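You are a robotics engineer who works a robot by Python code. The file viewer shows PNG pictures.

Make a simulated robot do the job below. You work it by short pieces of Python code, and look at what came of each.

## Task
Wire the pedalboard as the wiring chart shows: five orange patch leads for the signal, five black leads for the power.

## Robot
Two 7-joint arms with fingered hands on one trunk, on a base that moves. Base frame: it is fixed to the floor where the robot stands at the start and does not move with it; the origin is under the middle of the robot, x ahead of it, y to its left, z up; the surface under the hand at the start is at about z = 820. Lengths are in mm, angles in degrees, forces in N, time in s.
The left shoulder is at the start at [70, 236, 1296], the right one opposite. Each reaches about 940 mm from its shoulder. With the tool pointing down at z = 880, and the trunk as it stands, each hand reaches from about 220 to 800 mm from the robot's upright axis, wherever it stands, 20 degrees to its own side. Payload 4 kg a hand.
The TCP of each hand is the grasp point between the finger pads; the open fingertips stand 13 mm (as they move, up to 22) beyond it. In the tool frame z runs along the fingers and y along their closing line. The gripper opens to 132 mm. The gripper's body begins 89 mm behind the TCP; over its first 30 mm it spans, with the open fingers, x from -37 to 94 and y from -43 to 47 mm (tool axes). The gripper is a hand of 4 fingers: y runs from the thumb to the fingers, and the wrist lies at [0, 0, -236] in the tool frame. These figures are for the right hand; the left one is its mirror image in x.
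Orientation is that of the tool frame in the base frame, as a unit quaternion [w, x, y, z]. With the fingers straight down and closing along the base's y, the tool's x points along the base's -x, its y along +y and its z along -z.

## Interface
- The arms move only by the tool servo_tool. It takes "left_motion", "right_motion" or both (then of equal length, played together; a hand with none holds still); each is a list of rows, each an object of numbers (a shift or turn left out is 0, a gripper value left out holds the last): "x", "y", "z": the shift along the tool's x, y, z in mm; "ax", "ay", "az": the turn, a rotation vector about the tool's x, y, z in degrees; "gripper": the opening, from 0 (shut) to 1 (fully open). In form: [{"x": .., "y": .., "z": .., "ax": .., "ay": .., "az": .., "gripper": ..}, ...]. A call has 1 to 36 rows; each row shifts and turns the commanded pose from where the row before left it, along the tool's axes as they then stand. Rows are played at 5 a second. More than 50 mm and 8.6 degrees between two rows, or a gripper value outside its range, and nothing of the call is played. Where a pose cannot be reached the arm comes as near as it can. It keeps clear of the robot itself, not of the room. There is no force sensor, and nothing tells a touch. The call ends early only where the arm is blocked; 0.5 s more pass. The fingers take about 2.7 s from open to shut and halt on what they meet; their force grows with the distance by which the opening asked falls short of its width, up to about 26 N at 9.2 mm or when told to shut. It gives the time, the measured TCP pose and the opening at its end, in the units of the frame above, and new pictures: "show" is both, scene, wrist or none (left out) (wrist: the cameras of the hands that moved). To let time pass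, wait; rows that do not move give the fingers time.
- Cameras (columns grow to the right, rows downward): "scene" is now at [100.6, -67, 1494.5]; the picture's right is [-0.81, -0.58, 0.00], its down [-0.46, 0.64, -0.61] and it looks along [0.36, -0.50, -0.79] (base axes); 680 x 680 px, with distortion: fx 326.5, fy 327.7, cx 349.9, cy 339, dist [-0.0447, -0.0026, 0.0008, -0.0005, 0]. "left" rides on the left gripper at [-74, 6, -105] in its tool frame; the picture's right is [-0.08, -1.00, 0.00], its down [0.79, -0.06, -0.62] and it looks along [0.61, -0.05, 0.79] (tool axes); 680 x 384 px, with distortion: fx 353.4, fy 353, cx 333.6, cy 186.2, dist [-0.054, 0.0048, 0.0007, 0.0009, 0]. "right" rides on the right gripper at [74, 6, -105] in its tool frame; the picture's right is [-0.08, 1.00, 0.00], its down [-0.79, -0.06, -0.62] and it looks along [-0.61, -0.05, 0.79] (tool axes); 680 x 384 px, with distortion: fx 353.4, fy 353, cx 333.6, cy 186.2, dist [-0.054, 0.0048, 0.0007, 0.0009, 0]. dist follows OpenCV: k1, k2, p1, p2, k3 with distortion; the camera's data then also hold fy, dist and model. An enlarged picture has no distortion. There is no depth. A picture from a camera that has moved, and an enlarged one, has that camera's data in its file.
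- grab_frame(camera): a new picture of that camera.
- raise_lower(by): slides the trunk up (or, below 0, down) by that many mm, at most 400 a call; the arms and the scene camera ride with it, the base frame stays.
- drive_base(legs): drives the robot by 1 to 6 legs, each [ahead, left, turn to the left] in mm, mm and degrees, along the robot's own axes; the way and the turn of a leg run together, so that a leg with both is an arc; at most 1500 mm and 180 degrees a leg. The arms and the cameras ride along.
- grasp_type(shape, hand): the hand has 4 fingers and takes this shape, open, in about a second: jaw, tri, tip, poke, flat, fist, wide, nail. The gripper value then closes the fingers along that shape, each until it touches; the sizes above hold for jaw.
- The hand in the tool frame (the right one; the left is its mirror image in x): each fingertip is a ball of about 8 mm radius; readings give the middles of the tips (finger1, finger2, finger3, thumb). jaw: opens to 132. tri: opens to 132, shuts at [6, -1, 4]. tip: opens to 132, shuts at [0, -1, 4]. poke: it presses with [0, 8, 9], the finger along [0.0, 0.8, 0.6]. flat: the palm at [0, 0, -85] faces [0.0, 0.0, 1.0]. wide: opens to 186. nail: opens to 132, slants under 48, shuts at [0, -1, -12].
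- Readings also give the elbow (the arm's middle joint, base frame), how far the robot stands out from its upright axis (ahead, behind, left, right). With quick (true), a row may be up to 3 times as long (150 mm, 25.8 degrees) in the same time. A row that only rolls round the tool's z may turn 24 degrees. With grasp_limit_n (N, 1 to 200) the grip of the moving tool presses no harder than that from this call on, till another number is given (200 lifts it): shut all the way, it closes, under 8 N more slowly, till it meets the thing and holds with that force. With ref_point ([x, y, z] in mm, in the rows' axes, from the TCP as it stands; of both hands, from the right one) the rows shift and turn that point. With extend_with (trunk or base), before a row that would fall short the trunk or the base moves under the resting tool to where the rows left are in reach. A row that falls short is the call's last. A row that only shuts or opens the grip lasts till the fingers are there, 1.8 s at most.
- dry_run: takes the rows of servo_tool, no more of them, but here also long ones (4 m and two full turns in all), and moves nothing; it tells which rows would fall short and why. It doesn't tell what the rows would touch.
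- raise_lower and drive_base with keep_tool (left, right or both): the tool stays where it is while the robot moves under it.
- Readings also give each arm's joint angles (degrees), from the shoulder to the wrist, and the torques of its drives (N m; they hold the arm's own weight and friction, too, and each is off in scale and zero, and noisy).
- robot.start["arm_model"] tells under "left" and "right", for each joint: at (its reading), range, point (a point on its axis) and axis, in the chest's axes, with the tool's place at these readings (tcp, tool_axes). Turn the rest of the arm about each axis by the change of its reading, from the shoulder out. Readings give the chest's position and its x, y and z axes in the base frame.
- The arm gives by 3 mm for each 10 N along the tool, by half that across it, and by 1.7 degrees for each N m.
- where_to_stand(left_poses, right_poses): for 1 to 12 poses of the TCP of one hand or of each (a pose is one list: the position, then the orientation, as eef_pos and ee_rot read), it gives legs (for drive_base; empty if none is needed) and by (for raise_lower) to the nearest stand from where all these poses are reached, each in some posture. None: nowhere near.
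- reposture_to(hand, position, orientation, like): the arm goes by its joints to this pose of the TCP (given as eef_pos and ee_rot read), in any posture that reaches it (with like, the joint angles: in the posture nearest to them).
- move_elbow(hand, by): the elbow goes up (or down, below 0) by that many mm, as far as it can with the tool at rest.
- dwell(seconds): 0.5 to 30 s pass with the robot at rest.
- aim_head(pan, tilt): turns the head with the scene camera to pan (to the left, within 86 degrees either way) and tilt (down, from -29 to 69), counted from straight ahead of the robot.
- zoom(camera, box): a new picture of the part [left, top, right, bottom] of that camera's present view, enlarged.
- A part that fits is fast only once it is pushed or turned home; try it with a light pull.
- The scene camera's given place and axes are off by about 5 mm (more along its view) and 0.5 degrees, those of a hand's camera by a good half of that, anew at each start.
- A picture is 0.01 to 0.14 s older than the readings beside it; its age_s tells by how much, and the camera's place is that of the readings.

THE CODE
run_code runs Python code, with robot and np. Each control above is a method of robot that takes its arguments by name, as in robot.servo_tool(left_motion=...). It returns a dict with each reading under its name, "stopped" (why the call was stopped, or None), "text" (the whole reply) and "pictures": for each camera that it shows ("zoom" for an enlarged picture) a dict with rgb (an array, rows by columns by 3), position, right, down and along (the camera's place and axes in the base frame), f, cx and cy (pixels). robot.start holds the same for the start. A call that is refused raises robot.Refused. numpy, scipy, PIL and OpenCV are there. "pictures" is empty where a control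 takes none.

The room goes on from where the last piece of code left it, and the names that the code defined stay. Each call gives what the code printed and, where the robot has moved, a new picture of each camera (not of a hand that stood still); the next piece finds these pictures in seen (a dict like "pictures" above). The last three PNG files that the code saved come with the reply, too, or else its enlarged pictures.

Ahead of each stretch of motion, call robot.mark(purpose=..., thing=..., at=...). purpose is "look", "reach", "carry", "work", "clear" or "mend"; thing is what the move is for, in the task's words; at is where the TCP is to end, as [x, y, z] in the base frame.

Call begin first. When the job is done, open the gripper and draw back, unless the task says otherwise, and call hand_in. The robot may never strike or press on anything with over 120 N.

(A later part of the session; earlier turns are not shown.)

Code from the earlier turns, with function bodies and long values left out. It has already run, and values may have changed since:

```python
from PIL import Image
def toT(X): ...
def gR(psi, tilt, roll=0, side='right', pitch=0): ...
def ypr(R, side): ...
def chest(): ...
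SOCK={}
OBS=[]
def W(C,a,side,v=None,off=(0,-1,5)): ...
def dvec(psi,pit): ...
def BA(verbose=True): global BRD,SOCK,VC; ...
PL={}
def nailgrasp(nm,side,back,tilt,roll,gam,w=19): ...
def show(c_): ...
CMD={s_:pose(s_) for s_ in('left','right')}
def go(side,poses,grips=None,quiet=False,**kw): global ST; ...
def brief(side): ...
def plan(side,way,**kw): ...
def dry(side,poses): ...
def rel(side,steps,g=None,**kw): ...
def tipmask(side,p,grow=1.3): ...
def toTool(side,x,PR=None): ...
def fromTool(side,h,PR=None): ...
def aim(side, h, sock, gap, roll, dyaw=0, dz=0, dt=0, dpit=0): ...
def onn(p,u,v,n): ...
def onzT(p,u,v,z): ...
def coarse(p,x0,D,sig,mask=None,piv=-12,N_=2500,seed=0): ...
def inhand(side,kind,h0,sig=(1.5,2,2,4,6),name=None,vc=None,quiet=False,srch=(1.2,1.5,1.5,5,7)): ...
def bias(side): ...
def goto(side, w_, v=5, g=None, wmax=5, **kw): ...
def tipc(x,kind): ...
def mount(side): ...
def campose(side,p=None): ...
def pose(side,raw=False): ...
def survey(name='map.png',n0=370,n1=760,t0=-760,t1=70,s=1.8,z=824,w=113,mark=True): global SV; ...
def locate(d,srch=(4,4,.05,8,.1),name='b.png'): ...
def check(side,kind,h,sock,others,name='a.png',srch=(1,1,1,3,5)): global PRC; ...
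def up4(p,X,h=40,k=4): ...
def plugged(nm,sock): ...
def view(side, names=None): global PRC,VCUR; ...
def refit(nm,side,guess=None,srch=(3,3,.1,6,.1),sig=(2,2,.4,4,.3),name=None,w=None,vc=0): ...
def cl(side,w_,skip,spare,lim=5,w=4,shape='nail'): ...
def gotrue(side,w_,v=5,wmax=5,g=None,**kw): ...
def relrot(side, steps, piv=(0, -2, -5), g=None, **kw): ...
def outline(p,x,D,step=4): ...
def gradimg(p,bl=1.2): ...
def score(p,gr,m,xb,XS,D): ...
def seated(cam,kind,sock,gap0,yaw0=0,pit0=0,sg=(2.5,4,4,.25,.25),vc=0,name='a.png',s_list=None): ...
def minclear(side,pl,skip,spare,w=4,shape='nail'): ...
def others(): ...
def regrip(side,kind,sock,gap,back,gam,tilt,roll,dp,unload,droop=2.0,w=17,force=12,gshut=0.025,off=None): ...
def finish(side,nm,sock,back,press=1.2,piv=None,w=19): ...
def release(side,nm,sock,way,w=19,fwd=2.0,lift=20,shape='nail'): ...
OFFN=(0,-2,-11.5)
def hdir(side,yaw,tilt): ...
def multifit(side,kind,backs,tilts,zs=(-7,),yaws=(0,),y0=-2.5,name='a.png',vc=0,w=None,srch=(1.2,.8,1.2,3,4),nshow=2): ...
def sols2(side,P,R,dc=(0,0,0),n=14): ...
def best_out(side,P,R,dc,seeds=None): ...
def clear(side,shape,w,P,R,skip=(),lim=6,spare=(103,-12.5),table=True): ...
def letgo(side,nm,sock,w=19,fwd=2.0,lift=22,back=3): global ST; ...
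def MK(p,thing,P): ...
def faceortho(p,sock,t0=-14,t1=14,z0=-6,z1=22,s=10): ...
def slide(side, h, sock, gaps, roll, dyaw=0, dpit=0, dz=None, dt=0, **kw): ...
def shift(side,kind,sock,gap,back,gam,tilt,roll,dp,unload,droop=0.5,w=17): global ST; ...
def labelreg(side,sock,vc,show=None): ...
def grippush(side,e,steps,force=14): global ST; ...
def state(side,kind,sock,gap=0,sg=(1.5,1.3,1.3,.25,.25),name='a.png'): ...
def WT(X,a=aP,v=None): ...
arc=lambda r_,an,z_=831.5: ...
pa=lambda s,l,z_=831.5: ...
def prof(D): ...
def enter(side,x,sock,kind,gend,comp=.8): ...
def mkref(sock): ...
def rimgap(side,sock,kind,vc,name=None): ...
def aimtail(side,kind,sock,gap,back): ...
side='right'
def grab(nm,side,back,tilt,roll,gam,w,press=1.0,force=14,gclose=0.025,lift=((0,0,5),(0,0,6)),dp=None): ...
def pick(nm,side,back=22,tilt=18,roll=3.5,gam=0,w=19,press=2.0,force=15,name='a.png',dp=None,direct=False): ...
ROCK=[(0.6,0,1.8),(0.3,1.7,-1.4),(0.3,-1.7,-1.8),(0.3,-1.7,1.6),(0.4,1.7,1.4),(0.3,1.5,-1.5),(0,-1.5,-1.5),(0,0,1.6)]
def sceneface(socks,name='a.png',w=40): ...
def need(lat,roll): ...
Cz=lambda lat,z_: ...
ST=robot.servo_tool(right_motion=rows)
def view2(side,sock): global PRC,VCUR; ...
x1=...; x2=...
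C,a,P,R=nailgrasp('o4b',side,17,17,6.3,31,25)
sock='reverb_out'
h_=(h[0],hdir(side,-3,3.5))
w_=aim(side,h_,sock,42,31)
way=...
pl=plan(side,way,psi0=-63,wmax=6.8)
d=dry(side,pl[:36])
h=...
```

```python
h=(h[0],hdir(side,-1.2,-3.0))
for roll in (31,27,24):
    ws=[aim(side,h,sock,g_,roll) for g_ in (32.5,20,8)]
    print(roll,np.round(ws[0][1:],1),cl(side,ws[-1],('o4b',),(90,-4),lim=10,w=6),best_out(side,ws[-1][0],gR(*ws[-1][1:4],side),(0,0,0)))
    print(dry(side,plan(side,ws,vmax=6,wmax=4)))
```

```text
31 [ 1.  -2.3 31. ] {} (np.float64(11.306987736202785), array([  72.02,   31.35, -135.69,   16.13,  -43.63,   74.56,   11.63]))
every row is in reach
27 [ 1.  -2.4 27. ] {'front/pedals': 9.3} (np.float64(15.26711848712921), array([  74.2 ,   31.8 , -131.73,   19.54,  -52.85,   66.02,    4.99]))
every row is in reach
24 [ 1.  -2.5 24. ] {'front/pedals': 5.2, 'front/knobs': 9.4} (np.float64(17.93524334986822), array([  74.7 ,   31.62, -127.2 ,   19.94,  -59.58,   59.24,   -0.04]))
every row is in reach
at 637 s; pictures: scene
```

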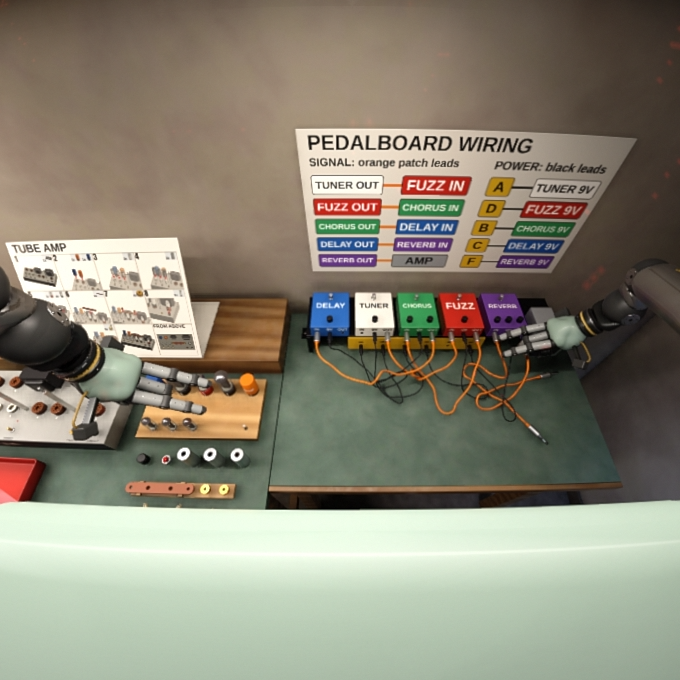

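```python
w_=aim(side,h,sock,8,29);print(chest()[0],best_out(side,w_[0],gR(*w_[1:4],side),(0,0,-90)))
d_=hdir(side,0,0);w2=aim(side,(np.array([0,-2,-5.])+17*d_,d_),'amp',8,22);print(best_out(side,w2[0],gR(*w2[1:4],side),(0,0,-90)),best_out(side,w2[0],gR(*w2[1:4],side),(0,0,-130)))
print(toT(ST['left_elbow']) if 'left_elbow' in ST else [k for k in ST if 'elbow' in k],pose('left')[0])
```

```text
[ 121.31 -115.95 1403.6 ] (np.float64(16.98181948888498), array([  89.07,   40.98, -130.02,   37.56,  -62.96,   59.74,    2.15]))
(np.float64(10.887222738019688), array([  87.16,   39.37, -136.11,   26.49,  -62.15,   62.35,   -1.6 ])) (np.float64(10.774535338983895), array([  91.83,   39.74, -136.23,   27.2 ,  -70.26,   61.78,   -7.09]))
[ 248.64  461.62 1398.3 ] [ 471.98  228.92 1088.46]
at 637 s; pictures: none, as the robot has not moved
```

```python
MK('carry','orange lead to REVERB OUT',aim(side,h,sock,10,29)[0])
p0=pose(side)[0];ST=robot.raise_lower(by=-90,keep_tool='right');print(ST['stopped']);brief(side);print(pose(side)[0]-p0,chest()[0],pose('left')[0])
CMD['left']=pose('left')
h,x=check(side,'o',h,sock,others(),srch=(.4,.3,.4,1,1))
```

```text
None
right t=638.7 [ 674.31 -557.86  917.99] [ 3.13  5.43 31.49] err [-1.33 -1.48 -1.11] w 6.0 q [74, 59, -85, 56, -76, 30, -5]
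[-0.91  1.5   0.63] [ 120.26 -115.52 1313.9 ] [470.87 229.02 998.51]
h [-18.55  -2.05  -5.28] yaw/tilt -1.1 -3.5 | tip [-12.99  -1.66   5.45] front [-42.15  -0.57   1.88] yaw,pitch -2.1 7.0 obs 2 true-cmd [-1.03 -2.39 -1.07]
at 639 s; pictures: scene, left, a.png
```

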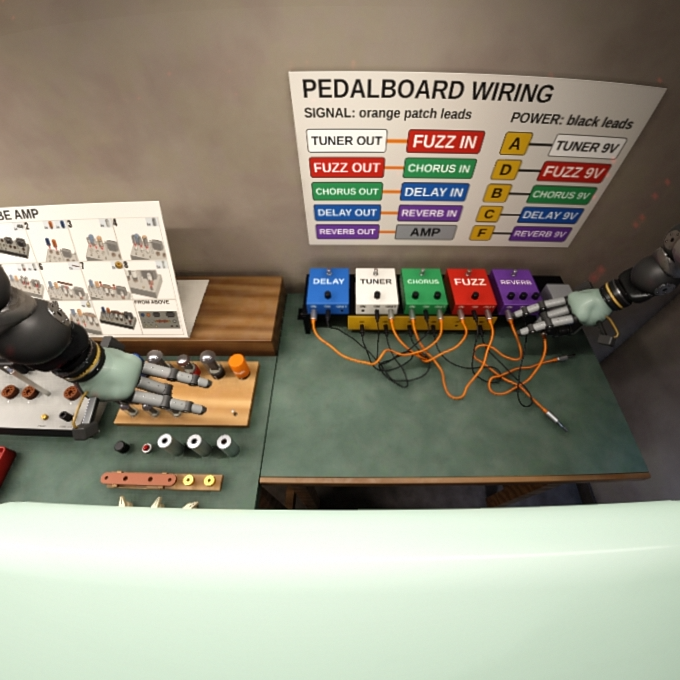

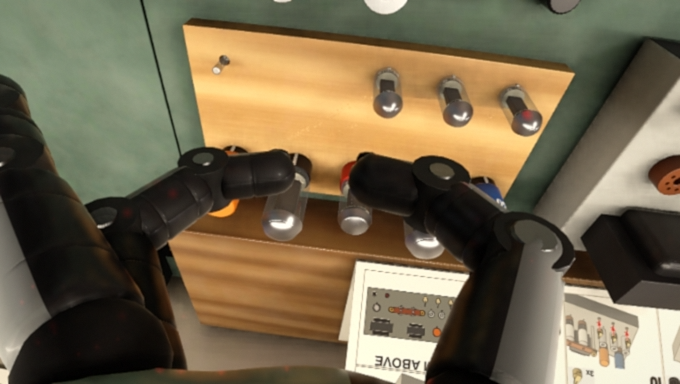

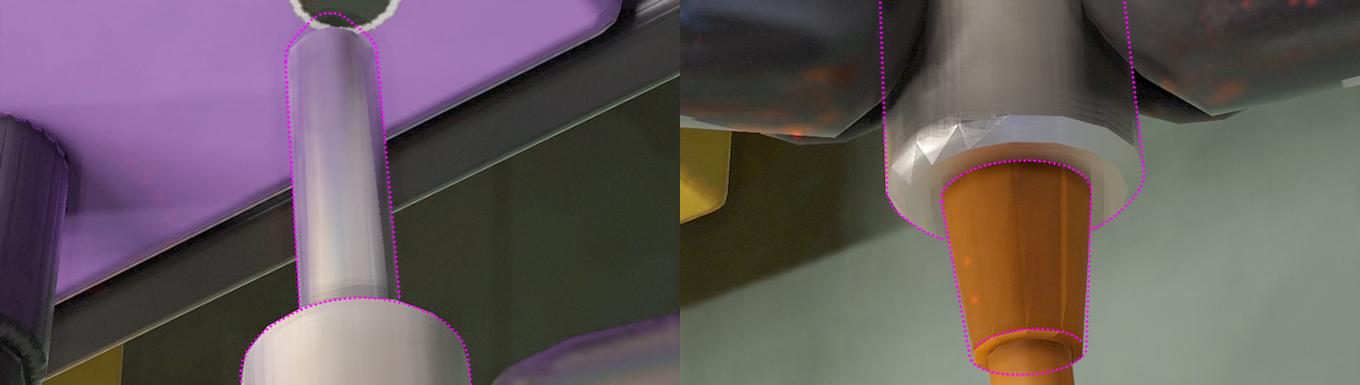

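```python
h=(h[0],hdir(side,-1.15,-3.1))
MK('work','orange plug into REVERB OUT',aim(side,h,sock,10,30)[0])
gotrue(side,aim(side,h,sock,32.7,30),v=4,wmax=4)
h,x=check(side,'o',h,sock,others(),srch=(.4,.3,.4,1,1));tq0=np.array(ST[side+'_joint torques']);view2(side,sock)
x=fromTool(side,h,PRC);print('tip',x[:3]+29.4*dvec(x[3],x[4])-SOCK[sock],x[3:])
```

```text
right t=639.9 [ 685.87 -559.12  916.7 ] [ 1.11 -2.23 29.83] err [ 1.36 -2.54 -2.58] w 6.4 q [82, 46, -102, 35, -83, 40, -14]
h [-18.29  -2.02  -5.39] yaw/tilt -1.1 -3.2 | tip [-0.99 -0.31 -0.39] front [-30.39  -0.34  -0.58] yaw,pitch 0.1 0.4 obs 2 true-cmd [ 1.48 -2.74 -1.83]
obs 1 label 0.97 (-0.1, -0.6) true-cmd [ 1.77 -2.13 -1.75]
tip [-0.69  0.26 -0.32] [-0.35  0.37]
at 640 s; pictures: scene, right, a.png
```

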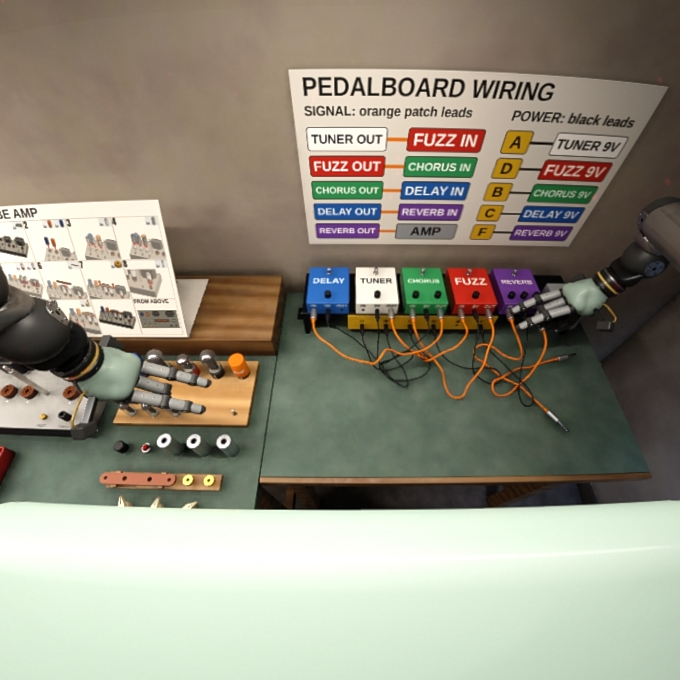

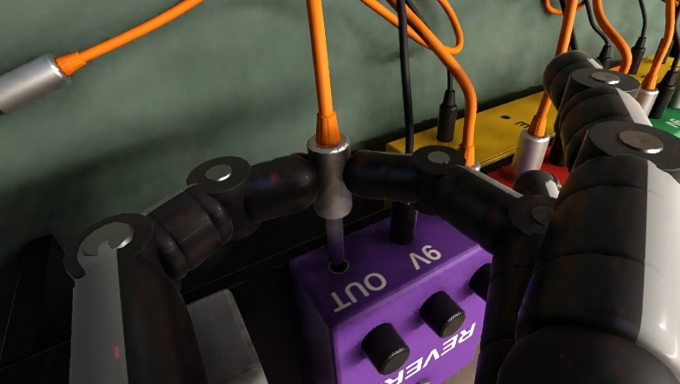

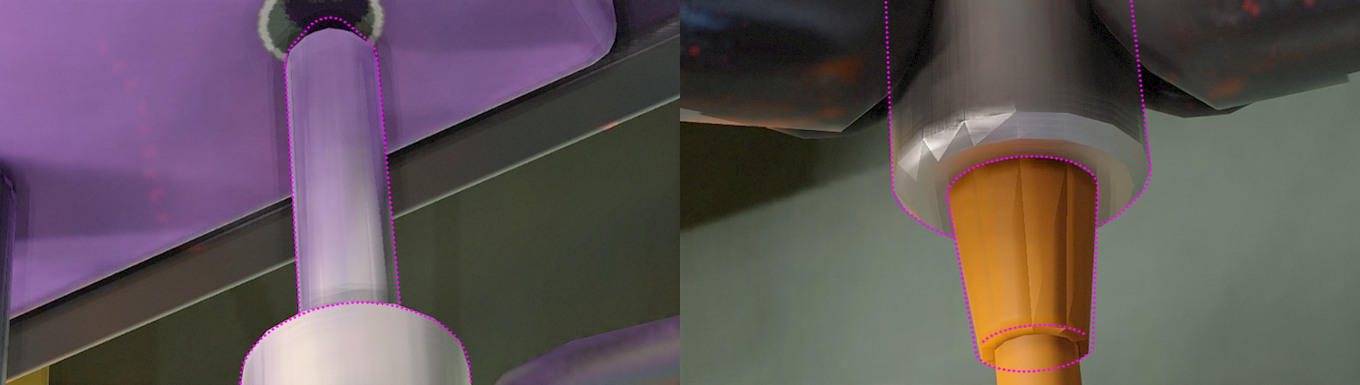

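```python
x[1]-=.25;x[2]-=.1
enter(side,x,sock,'o',9.5,comp=1.2)
x,y,im=state(side,'o',sock,12,sg=(2.5,1.5,1.5,.25,.25))
```

```text
right t=641.5 [ 702.89 -561.17  919.68] [ 0.9  -2.57 29.76] err [-2.2  -4.49 -1.27] w 5.5 q [86, 40, -123, 31, -74, 57, -8]
push [ 4.32 -1.74  0.1  -3.88  1.11  0.19 -0.08]
obs 0 label 0.97 (-1.0, -0.6) true-cmd [-2.2  -3.49 -0.67]
pinch [-31.4  -4.8   7.9]
reverb_out gap 16.29 yaw 0.2 pitch 1.0 off [0.19 0.27] score 0.18
at 641 s; pictures: scene, right, a.png
```

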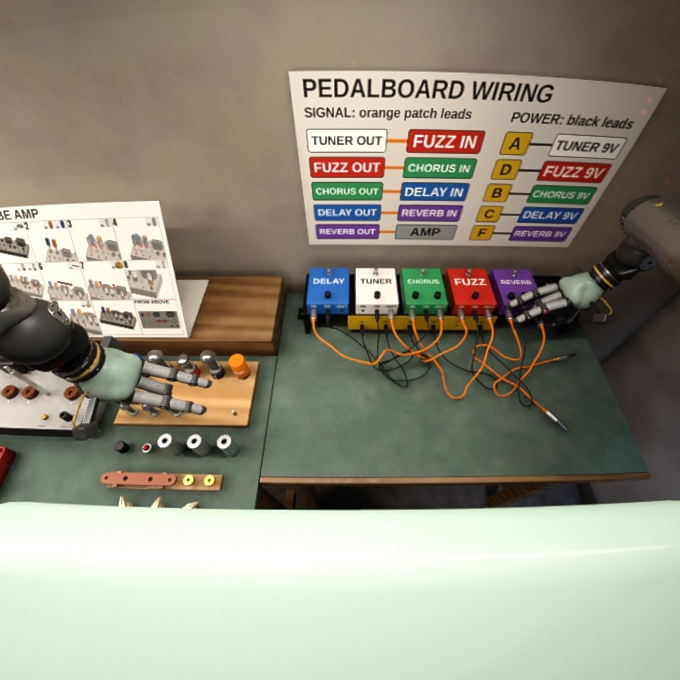

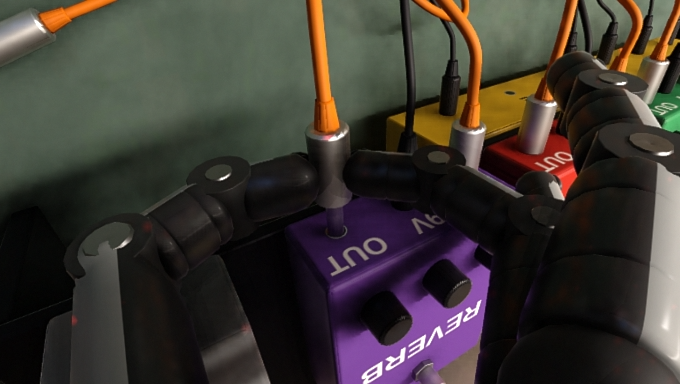

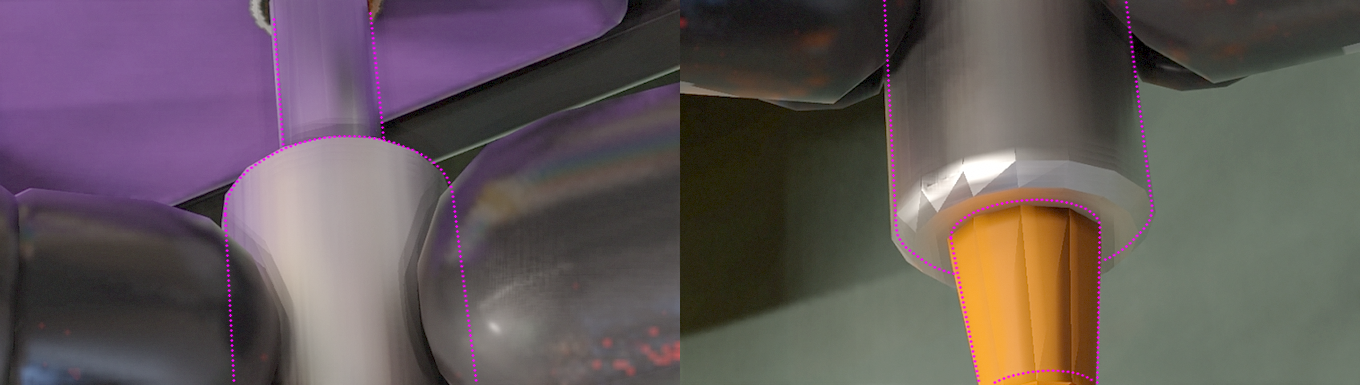

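```python
x,y,e=shift(side,'o',sock,16.6,34.5,0,12,31,np.array([0,-2.5,-1.0]),(-2.6,0.3,-.5),w=19,droop=1.0)
x,y,e=aimtail(side,'o',sock,y[0],34.5)
```

```text
right t=644.2 [ 686.11 -553.22  910.07] [-0.76 11.86 31.15] err [-0.12 -0.73 -2.68] w 19.3 q [76, 68, -94, 72, -56, 29, 13]
obs 1 true-cmd [-0.43 -0.22 -2.37]
reverb_out gap 16.63 yaw -1.4 pitch 3.5 off [ 0.54 -0.2 ] score 0.39
pinch [-51.56   2.59  -2.39] tail - pinch [ 0.55 -0.44 -0.97]
obs 0 label 0.97 (-0.2, -1.1) true-cmd [ 0.2  -0.46 -1.71]
reverb_out gap 16.45 yaw -0.8 pitch 1.7 off [ 0.46 -0.09] score 0.44
pinch [-50.94   2.35  -1.72] tail - pinch [ 0.02 -0.85  0.11] in tool [-0.14 -0.68 -0.51]
at 644 s; pictures: scene, right, a.png
```

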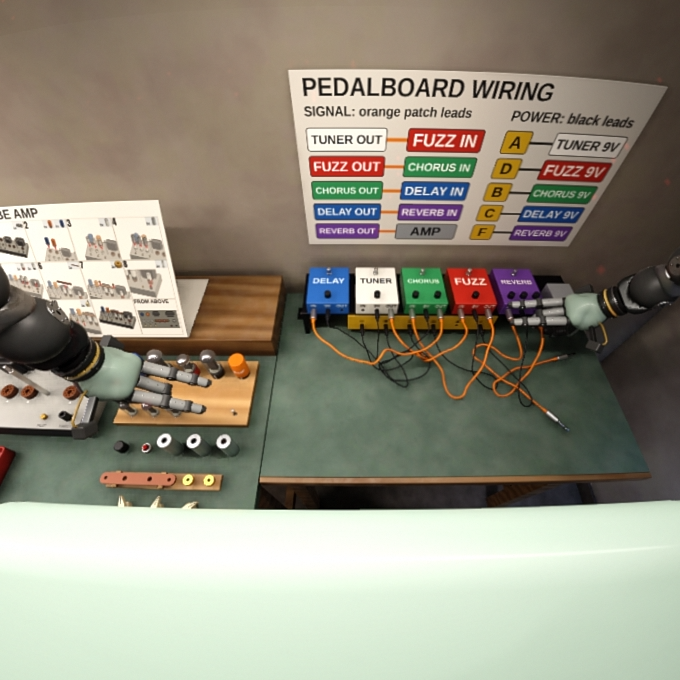

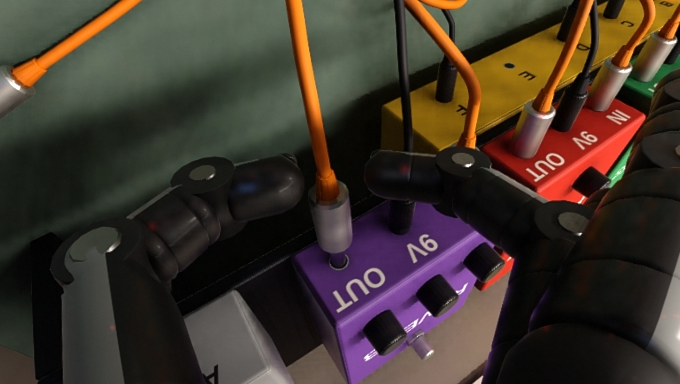

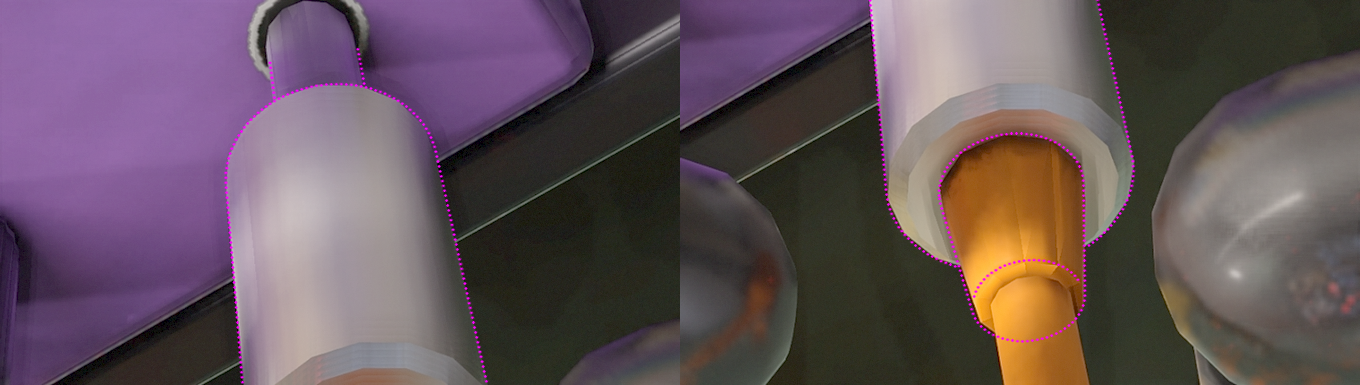

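```python
tq0=np.array(ST[side+'_joint torques'])
grippush(side,(-.1,-1.3,.6),[(3.2,-.8,1.7),(4.6,-.3,.6),(4.6,0,.5),(4.4,0,.6),(3.6,0,1.0),(3.1,0,1.1)]+ROCK,force=13)
x,y,im=state(side,'o',sock,-.8,sg=(1,1,1,.25,.25));b0=rimgap(side,sock,'o',VCUR);Image.fromarray(b0).resize((560,600)).save('b.png')
```

```text
right t=648.4 [ 704.62 -556.64  913.52] [-1.2  11.3  31.05] err [-7.21 -1.75 -5.53] w 1.6 q [78, 63, -95, 65, -58, 32, 10]
push [11.19 -0.89  5.47 -2.56  3.87 -0.53  0.03]
obs 1 label 0.92 (0.0, -0.4) true-cmd [-7.28 -1.69 -5.4 ]
pinch [-32.77  -1.25   0.92]
reverb_out gap -1.73 yaw 0.1 pitch -0.8 off [0.31 0.18] score 0.20
at 648 s; pictures: scene, right, a.png, b.png
```

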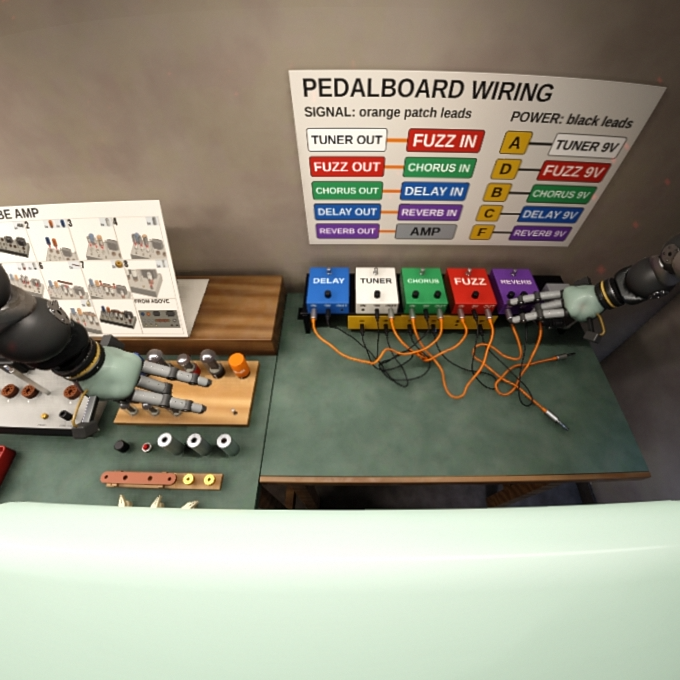

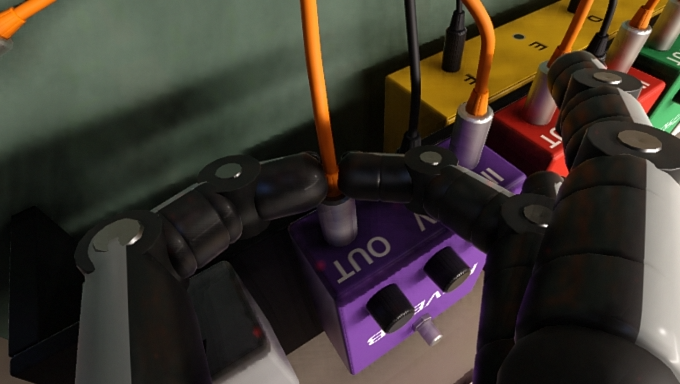

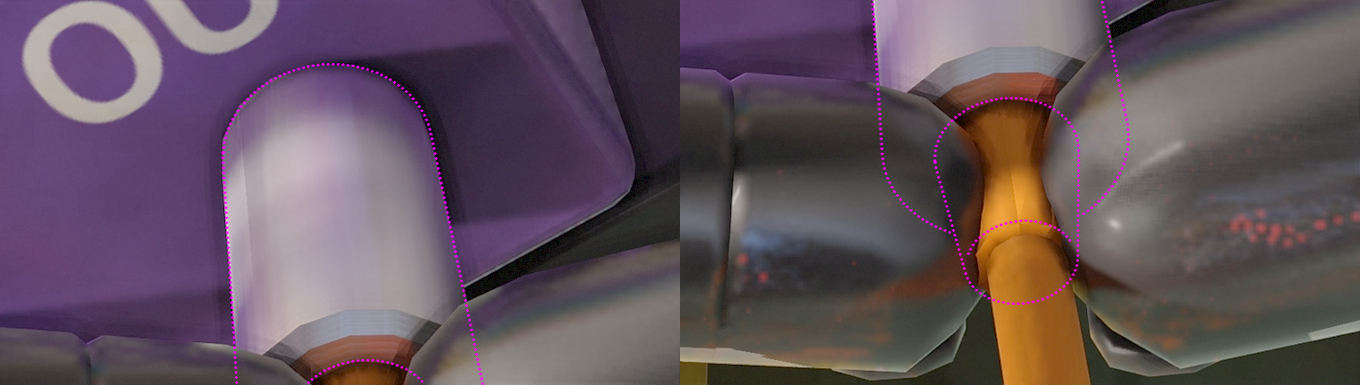

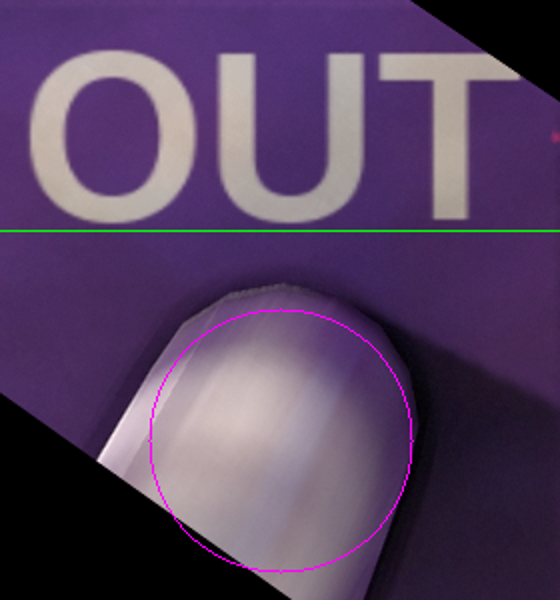

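```python
import linecache
ks=sorted([k for k in linecache.cache if k.startswith('code')],key=lambda k:int(k[4:]) if k[4:].isdigit() else -1)
side='right';sock='reverb_out'
MK('work','orange plug in REVERB OUT (light pull to check)',CMD[side][0]+[-8.3,.6,-3.8])
rel(side,[(-4.3,0.3,-2.0),(-4.0,0.3,-1.8)]);print('pull',np.array(ST[side+'_joint torques'])-tq0)
x,y,im=state(side,'o',sock,-1,sg=(1,1,1,.25,.25),name='a.png')
b1=rimgap(side,sock,'o',VCUR);Image.fromarray(np.hstack([b0,b1])).resize((1120,600)).save('b.png')
```

```text
right t=649.1 [ 703.25 -556.32  913.91] [-0.79 11.98 31.1 ] err [-0.28 -2.02 -1.35] w 1.6 q [77, 64, -94, 66, -57, 31, 11]
pull [ 2.9   0.65  0.51 -0.59  0.21 -0.06 -0.01]
obs 1 label 0.92 (-0.2, -0.3) true-cmd [-0.26 -2.22 -1.64]
pinch [-34.13  -1.19   0.85]
reverb_out gap -1.71 yaw 0.2 pitch -0.2 off [0.28 0.18] score 0.22
at 649 s; pictures: scene, a.png, b.png
```

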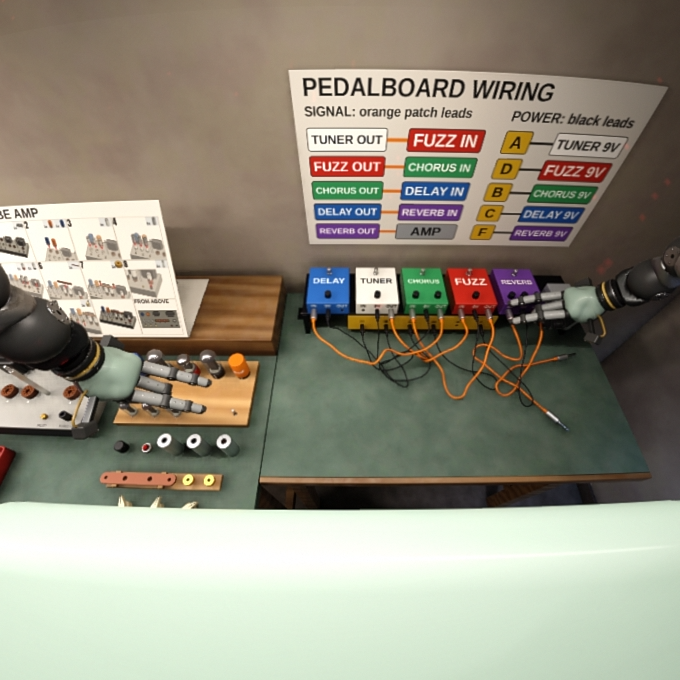

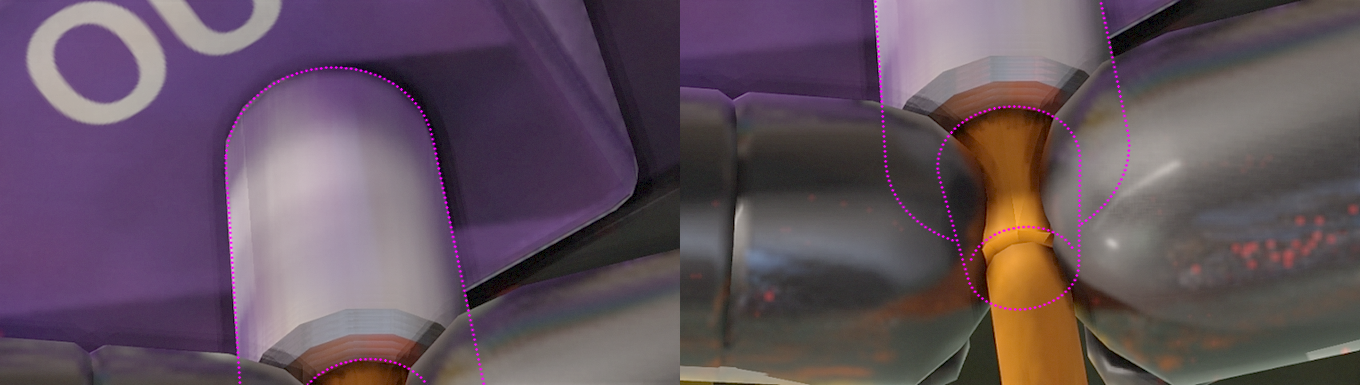

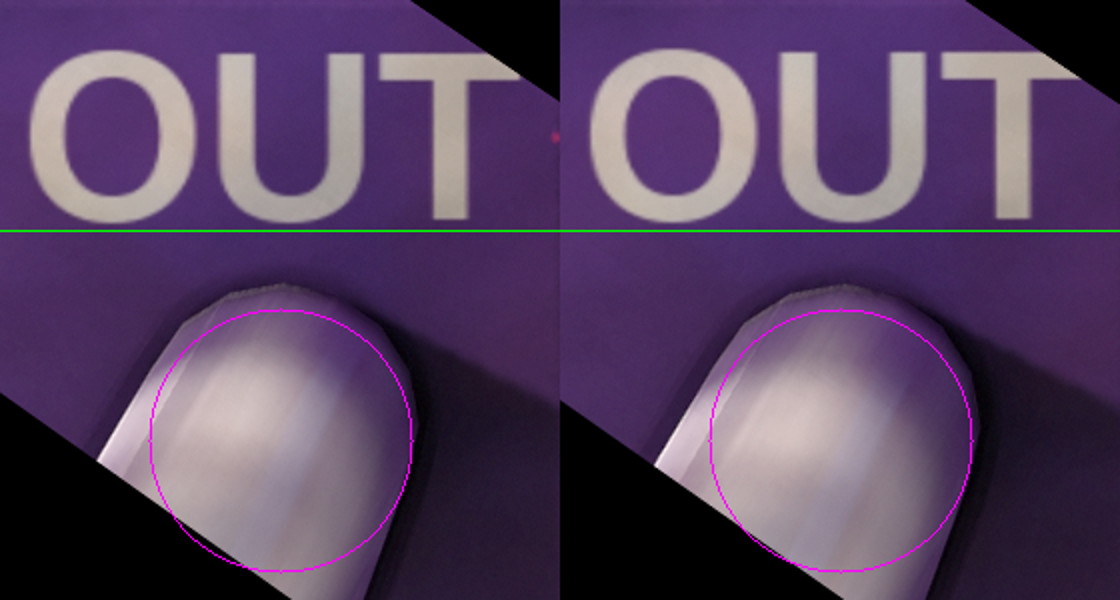

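```python
letgo(side,'o4b',sock,w=19,fwd=0.6)
survey('map.png',370,760,-760,-260,2.6,mark=True)
print(OBS and len(OBS), [k for k in VC if k[0]=='scene'])
```

```text
right t=651.5 [ 695.49 -567.95  933.53] [-0.7  11.87 31.21] err [-0.99 -2.61 -0.17] w 17.6 q [79, 66, -94, 68, -60, 31, 10]
509 [('scene', 1), ('scene', 2), ('scene', 14), ('scene', 61), ('scene', 92)]
at 651 s; pictures: scene, right, map.png
```

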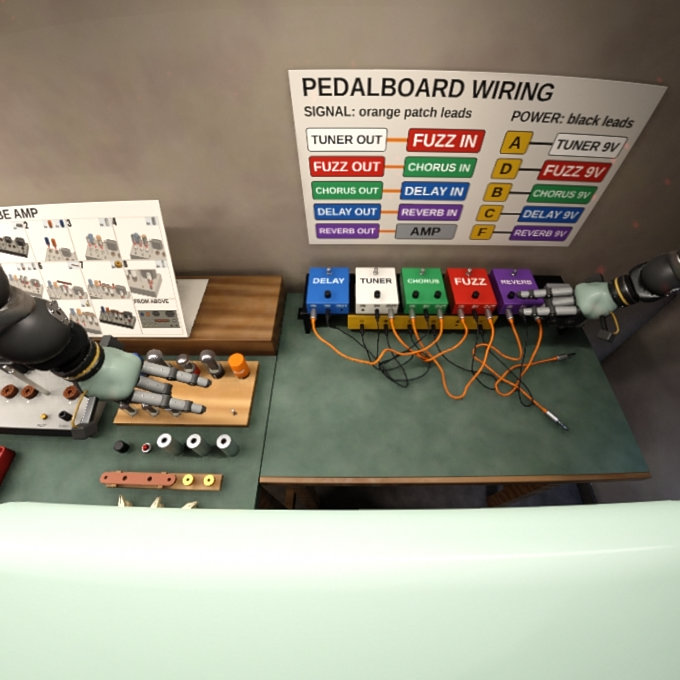

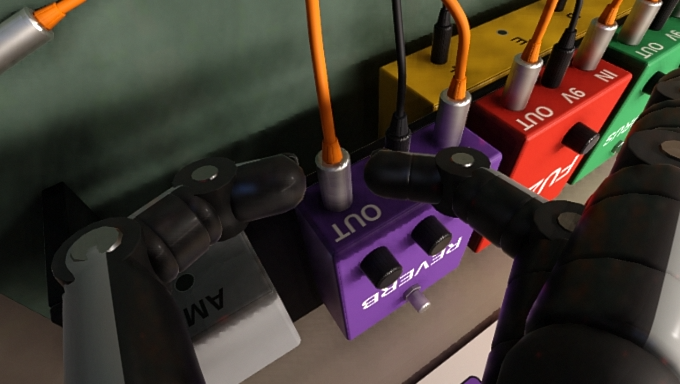

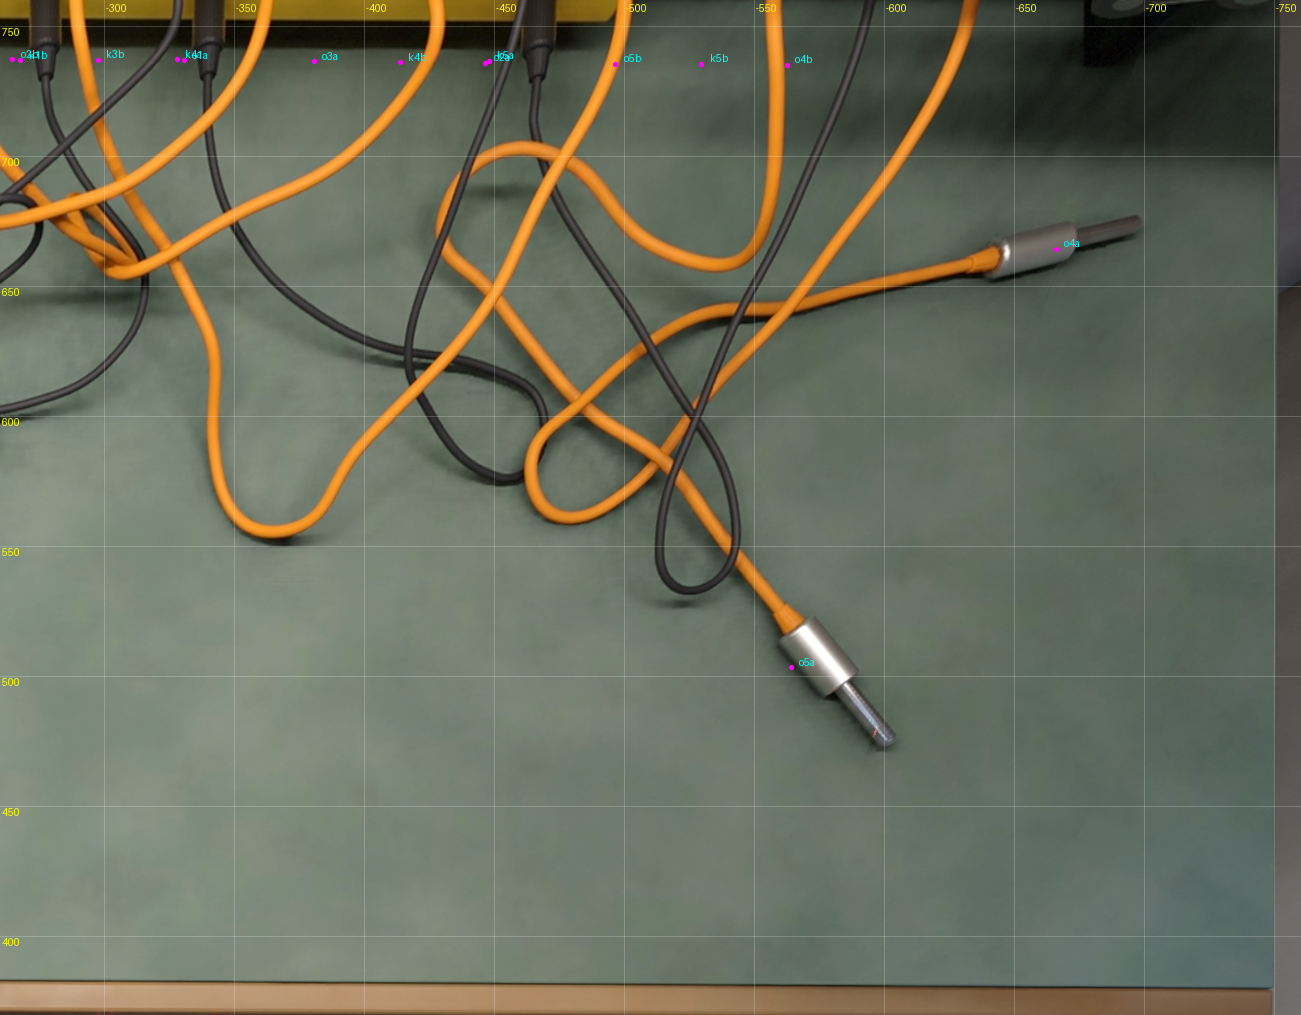

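```python
locate({'o4a':(668,-673,-76),'o5a':(498,-582,-141)})
for back in (17,):
  for gam in (0,5,10,15,20):
    for tilt in (17,22):
      for roll in (4.2,5.5):
        C,a,P,R=nailgrasp('o4a',side,back,tilt,roll,gam,24)
        c_=clear(side,'nail',24,P,R,skip=('o4a',),lim=9);print(back,gam,tilt,roll,show(c_))
print(best_out(side,P,R,(0,0,0)))
for tl in (-4,0,5,10,15):
  for roll in (20,25,30):
    d_=hdir(side,0,tl);w2=aim(side,(np.array([0,-2,-5.])+17*d_,d_),'amp',8,roll);b=best_out(side,w2[0],gR(*w2[1:4],side),(0,0,0));print(tl,roll,np.round(w2[1:],1),'%.1f'%b[0],np.round(b[1]),cl(side,w2,('o4a',),(90,-4),lim=8,w=6))
```

```text
o4a [ 665.45 -666.67  826.99  -76.34   -0.04] (94, 0.05) 0.82
o5a [ 496.14 -581.55  827.01 -140.4    -0.03] (119, 0.44) 0.76
17 0 17 4.2 {'ftip/mat': 3.9, 'rear/mat': 4.7, 'fdist/mat': 8.0}
17 0 17 5.5 {'ftip/mat': 4.9, 'rear/mat': 7.5}
17 0 22 4.2 {'rear/mat': 2.8, 'ftip/mat': 4.0, 'fdist/mat': 8.0}
17 0 22 5.5 {'ftip/mat': 4.9, 'rear/mat': 5.7}
17 5 17 4.2 {'ftip/mat': 3.9, 'rear/mat': 4.7, 'fdist/mat': 8.0}
17 5 17 5.5 {'ftip/mat': 4.9, 'rear/mat': 7.5}
17 5 22 4.2 {'rear/mat': 2.8, 'ftip/mat': 4.0, 'fdist/mat': 8.0}
17 5 22 5.5 {'ftip/mat': 4.9, 'rear/mat': 5.7}
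17 10 17 4.2 {'ftip/mat': 3.9, 'rear/mat': 4.7, 'fdist/mat': 8.0}
17 10 17 5.5 {'ftip/mat': 4.9, 'rear/mat': 7.5}
17 10 22 4.2 {'rear/mat': 2.8, 'ftip/mat': 4.0, 'fdist/mat': 8.0}
17 10 22 5.5 {'ftip/mat': 4.9, 'rear/mat': 5.7}
17 15 17 4.2 {'ftip/mat': 3.9, 'rear/mat': 4.7, 'fdist/mat': 8.0}
17 15 17 5.5 {'ftip/mat': 4.9, 'rear/mat': 7.5}
17 15 22 4.2 {'rear/mat': 2.8, 'ftip/mat': 4.0, 'fdist/mat': 8.0}
17 15 22 5.5 {'ftip/mat': 4.9, 'rear/mat': 5.7}
17 20 17 4.2 {'ftip/mat': 3.9, 'rear/mat': 4.7, 'fdist/mat': 8.0}
17 20 17 5.5 {'ftip/mat': 4.9, 'rear/mat': 7.5}
17 20 22 4.2 {'rear/mat': 2.8, 'ftip/mat': 4.0, 'fdist/mat': 8.0}
17 20 22 5.5 {'ftip/mat': 4.9, 'rear/mat': 5.7}
(np.float64(36.77748231488795), array([  76.45,   65.13, -108.86,   84.13,  -47.22,  -22.37,   74.12]))
-4 20 [-0.4 -4.  20. ] 1.3 [  87.   35. -146.   24.  -59.   69.    3.] {'front/pedals': -2.5, 'front/knobs': 4.4}
-4 25 [-0.4 -4.  25. ] -1.0 [0. 0. 0. 0. 0. 0. 0.] {'front/pedals': 4.7, 'front/knobs': 5.5}
-4 30 [-0.4 -4.  30. ] -1.0 [0. 0. 0. 0. 0. 0. 0.] {'front/knobs': 7.6}
0 20 [-0.4  0.  20. ] 14.7 [  88.   41. -132.   30.  -65.   56.   -2.] {'front/pedals': -1.2, 'front/knobs': 5.3}
0 25 [-0.4  0.  25. ] 6.9 [  86.   38. -140.   23.  -58.   70.    1.] {'front/pedals': 6.1, 'front/knobs': 6.1}
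0 30 [-0.4  0.  30. ] 2.6 [  83.   38. -144.   20.  -47.   80.    9.] {'front/knobs': 8.0}
5 20 [-0.4  5.  20. ] 21.5 [  90.   51. -120.   44.  -63.   41.    1.] {'front/pedals': 0.7, 'front/knobs': 5.8}
5 25 [-0.4  5.  25. ] 22.7 [  88.   48. -124.   36.  -61.   53.   -1.] {'front/knobs': 6.6, 'front/pedals': 7.9}
5 30 [-0.4  5.  30. ] 16.3 [  85.   44. -131.   28.  -57.   66.    0.] {}
10 20 [-0.4 10.  20. ] 25.9 [  89.   58. -114.   54.  -58.   33.    5.] {'front/pedals': 2.5, 'front/knobs': 6.6}
10 25 [-0.4 10.  25. ] 26.6 [  88.   57. -115.   48.  -57.   42.    3.] {'front/knobs': 7.1}
10 30 [-0.4 10.  30. ] 27.9 [  86.   54. -118.   41.  -56.   52.    2.] {}
15 20 [-0.4 15.  20. ] 31.1 [  88.   64. -110.   62.  -53.   28.    8.] {'front/pedals': 4.4, 'front/knobs': 7.1}
15 25 [-0.4 15.  25. ] 31.9 [  86.   63. -110.   57.  -52.   35.    7.] {'front/knobs': 7.9}
15 30 [-0.4 15.  30. ] 32.9 [  85.   61. -111.   52.  -51.   44.    6.] {}
at 651 s; pictures: b.png
```

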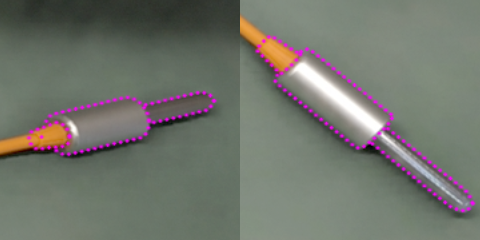

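```python
for gam in (0,6,12):
    C,a,P,R=nailgrasp('o4a',side,17,19,5,gam,24)
    print(gam,{k:v for k,v in clear(side,'nail',24,P,R,skip=('o4a',),lim=30).items() if 'mat' not in k})
```

```text
0 {'front/plate': 12.4, 'front/legs': 17.8, 'front/pedals': 18.8, 'palm/o4b': 20.3, 'fprox/plate': 25.6, 'fmid/plate': 26.1, 'rear/plate': 29.8}
6 {'front/plate': 13.0, 'front/pedals': 19.3, 'front/legs': 25.2, 'palm/o4b': 25.3, 'fprox/plate': 27.4, 'fmid/plate': 27.9}
12 {'front/plate': 14.0, 'front/pedals': 20.2, 'fprox/plate': 29.7, 'palm/o4b': 29.8}
at 651 s; pictures: none, as the robot has not moved
```

```python
gam=8;C,a,P,R=nailgrasp('o4a',side,17,19,5,gam,25);print(C,a,P)
u=dvec(a[0]+90,0);print(u)
def tryway(way,w=25,psi0=0,wmax=6.8,skip=()):
    pl=plan(side,way,psi0=psi0,wmax=wmax)
    for P_,R_ in pl:
        c_=clear(side,'nail',w,P_,R_,skip,12);print(np.round(P_),np.round(ypr(R_,side)),dict(list(c_.items())[:4]))
    return pl
way=[([655,-590,935],-14,15,24,18),W(np.r_[610,-650,885],(-50,18,8),side,24,OFFN),W(C-42*u+[0,0,24],(a[0]+2,19,0),side,16,OFFN),W(C-17*u+[0,0,18],(a[0],19,-2),side,12,OFFN),W(C-4*u+[0,0,14],(a[0],19,0),side,8,OFFN)]
pl=tryway(way);print(dry(side,pl+plan(side,[W(C,a,side,12,OFFN)],start=pl[-1],psi0=a[0])))
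```

```text
[ 661.44 -650.15  830.89] (np.float64(-68.3447689936716), 19, 5) [ 665.55 -652.54  820.23]
[0.93 0.37 0.  ]
[ 689. -569.  934.] [-2. 13. 30.] {}
[ 674. -577.  935.] [-7. 14. 28.] {}
[ 660. -586.  935.] [-12.  15.  25.] {}
[ 649. -596.  934.] [-18.  15.  22.] {}
[ 639. -607.  927.] [-23.  16.  20.] {}
[ 631. -617.  917.] [-29.  17.  17.] {}
[ 624. -628.  905.] [-35.  17.  15.] {}
[ 618. -637.  893.] [-41.  17.  12.] {'front/o4b': 6.6}
[ 615. -646.  880.] [-47.  18.   9.] {}
[ 615. -654.  870.] [-53.  18.   7.] {}
[ 618. -661.  859.] [-59.  19.   4.] {}
[ 622. -667.  848.] [-64.  19.   1.] {}
[ 632. -667.  842.] [-67.  19.  -1.] {}
[ 642. -662.  839.] [-68.  19.  -2.] {'ftip/o4a': 7.6, 'fdist/o4a': 11.6}
[ 651. -658.  837.] [-68.  19.  -2.] {'ftip/o4a': 6.5, 'rear/mat': 10.3, 'front/plate': 11.7}
[ 658. -656.  835.] [-68.  19.  -1.] {'front/plate': 8.3, 'ftip/o4a': 8.4, 'rear/mat': 9.9}
[ 661. -654.  834.] [-68.  19.   0.] {'front/plate': 6.6, 'ftip/o4a': 10.1, 'rear/mat': 10.5}
every row is in reach
at 651 s; pictures: scene
```

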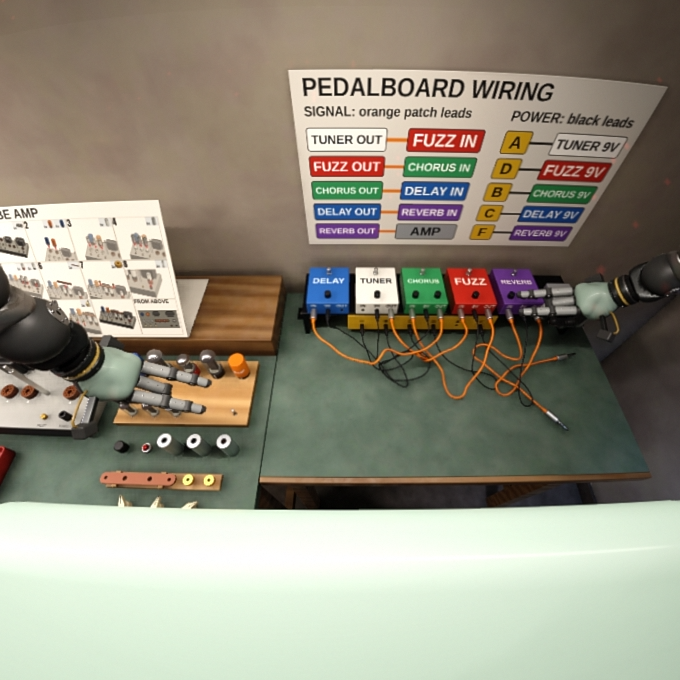

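```python
way=[([660,-592,938],-12,15,25,18),([616,-652,934],-44,17,15,26),([609,-676,886],-61,19,5,24),W(C-42*u+[0,-2,24],(a[0]+1,19,0),side,16,OFFN),W(C-17*u+[0,0,17],(a[0],19,-2),side,12,OFFN),W(C-4*u+[0,0,12.5],(a[0],19,-.5),side,8,OFFN)]
pl=tryway(way)
for P_,R_ in pl[3:]:print(np.round(P_+R_@[23,103,-12.5]),np.round(P_+R_@[-23,103,-12.5]),np.round(P_+R_@[84,6,-105]))
d=dry(side,pl+plan(side,[W(C,a,side,12,OFFN)],start=pl[-1],psi0=a[0]));print(d)
```

```text
[ 689. -570.  935.] [-2. 13. 30.] {}
[ 675. -580.  937.] [-6. 14. 28.] {}
[ 662. -590.  938.] [-11.  15.  25.] {}
[ 650. -603.  938.] [-17.  16.  23.] {}
[ 639. -615.  937.] [-24.  16.  21.] {}
[ 630. -627.  937.] [-30.  16.  20.] {}
[ 623. -639.  936.] [-36.  16.  18.] {}
[ 617. -649.  934.] [-42.  17.  16.] {}
[ 614. -659.  929.] [-48.  17.  13.] {}
[ 611. -668.  914.] [-54.  18.  10.] {}
[ 609. -675.  894.] [-59.  19.   6.] {}
[ 610. -676.  876.] [-63.  19.   4.] {}
[ 615. -674.  861.] [-65.  19.   2.] {}
[ 622. -672.  848.] [-67.  19.   1.] {}
[ 632. -668.  841.] [-68.  19.  -1.] {}
[ 642. -663.  839.] [-68.  19.  -2.] {'ftip/o4a': 7.0, 'fdist/o4a': 10.9}
[ 651. -658.  836.] [-68.  19.  -2.] {'ftip/o4a': 5.5, 'rear/mat': 9.2}
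[ 657. -656.  834.] [-68.  19.  -1.] {'ftip/o4a': 7.2, 'rear/mat': 8.0, 'front/plate': 9.5}
[ 661. -654.  832.] [-68.  19.  -0.] {'front/plate': 8.0, 'rear/mat': 8.1, 'ftip/o4a': 8.9}
[ 653. -507.  984.] [ 694. -525.  995.] [ 538. -595. 1013.]
[ 653. -519.  980.] [ 692. -541.  992.] [ 530. -592. 1012.]
[ 655. -532.  977.] [ 691. -558.  989.] [ 525. -590. 1012.]
[ 659. -546.  972.] [ 692. -575.  985.] [ 523. -588. 1011.]
[ 664. -560.  967.] [ 694. -592.  980.] [ 525. -586. 1009.]
[ 671. -574.  957.] [ 698. -608.  970.] [ 531. -583. 1003.]
[ 677. -588.  936.] [ 701. -624.  950.] [ 539. -581.  987.]
[ 684. -601.  909.] [ 705. -639.  924.] [ 550. -578.  966.]
[ 690. -606.  887.] [ 709. -645.  902.] [ 560. -574.  948.]
[ 697. -607.  869.] [ 715. -647.  884.] [ 570. -570.  933.]
[ 706. -608.  853.] [ 723. -648.  868.] [ 582. -565.  920.]
[ 717. -605.  844.] [ 734. -645.  859.] [ 595. -560.  913.]
[ 728. -600.  840.] [ 744. -641.  855.] [ 607. -554.  910.]
[ 737. -596.  837.] [ 754. -637.  852.] [ 617. -550.  908.]
[ 744. -594.  836.] [ 760. -634.  851.] [ 623. -547.  906.]
[ 747. -592.  836.] [ 763. -633.  851.] [ 625. -546.  904.]
every row is in reach
at 651 s; pictures: scene
```

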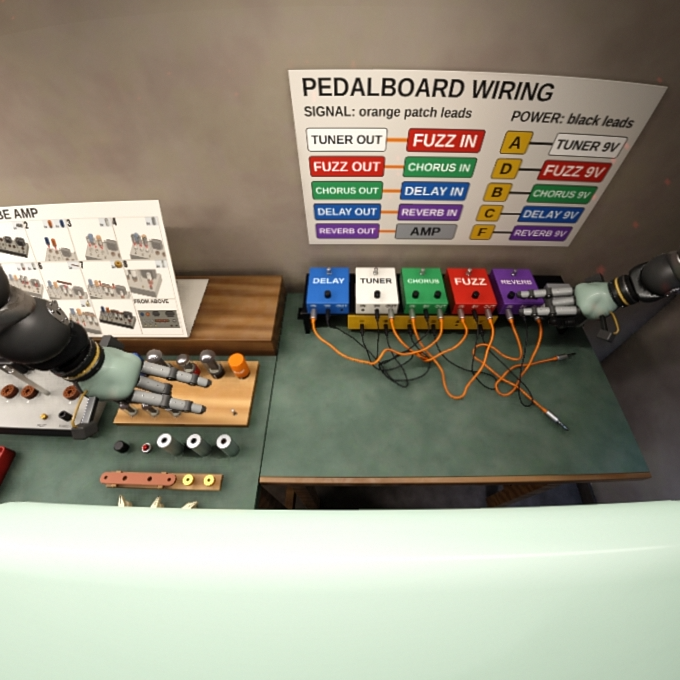

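```python
MK('reach','free plug of the orange lead from REVERB OUT',P);go(side,pl,[None,None,None]+[25/132]*(len(pl)-3))
x1,im=refit('o4a',side,name='a.png')
```

```text
right t=655.9 [ 659.33 -655.48  830.92] [-68.61  18.86  -0.63] err [-1.54 -1.08 -1.57] w 23.3 q [68, 60, -91, 75, -66, -24, 82]
o4a [ 664.93 -667.95  827.17  -78.34    0.71] moved [-0.52 -1.28  0.18 -2.    0.75] (229, 0.04) 0.83
at 656 s; pictures: scene, right, a.png
```

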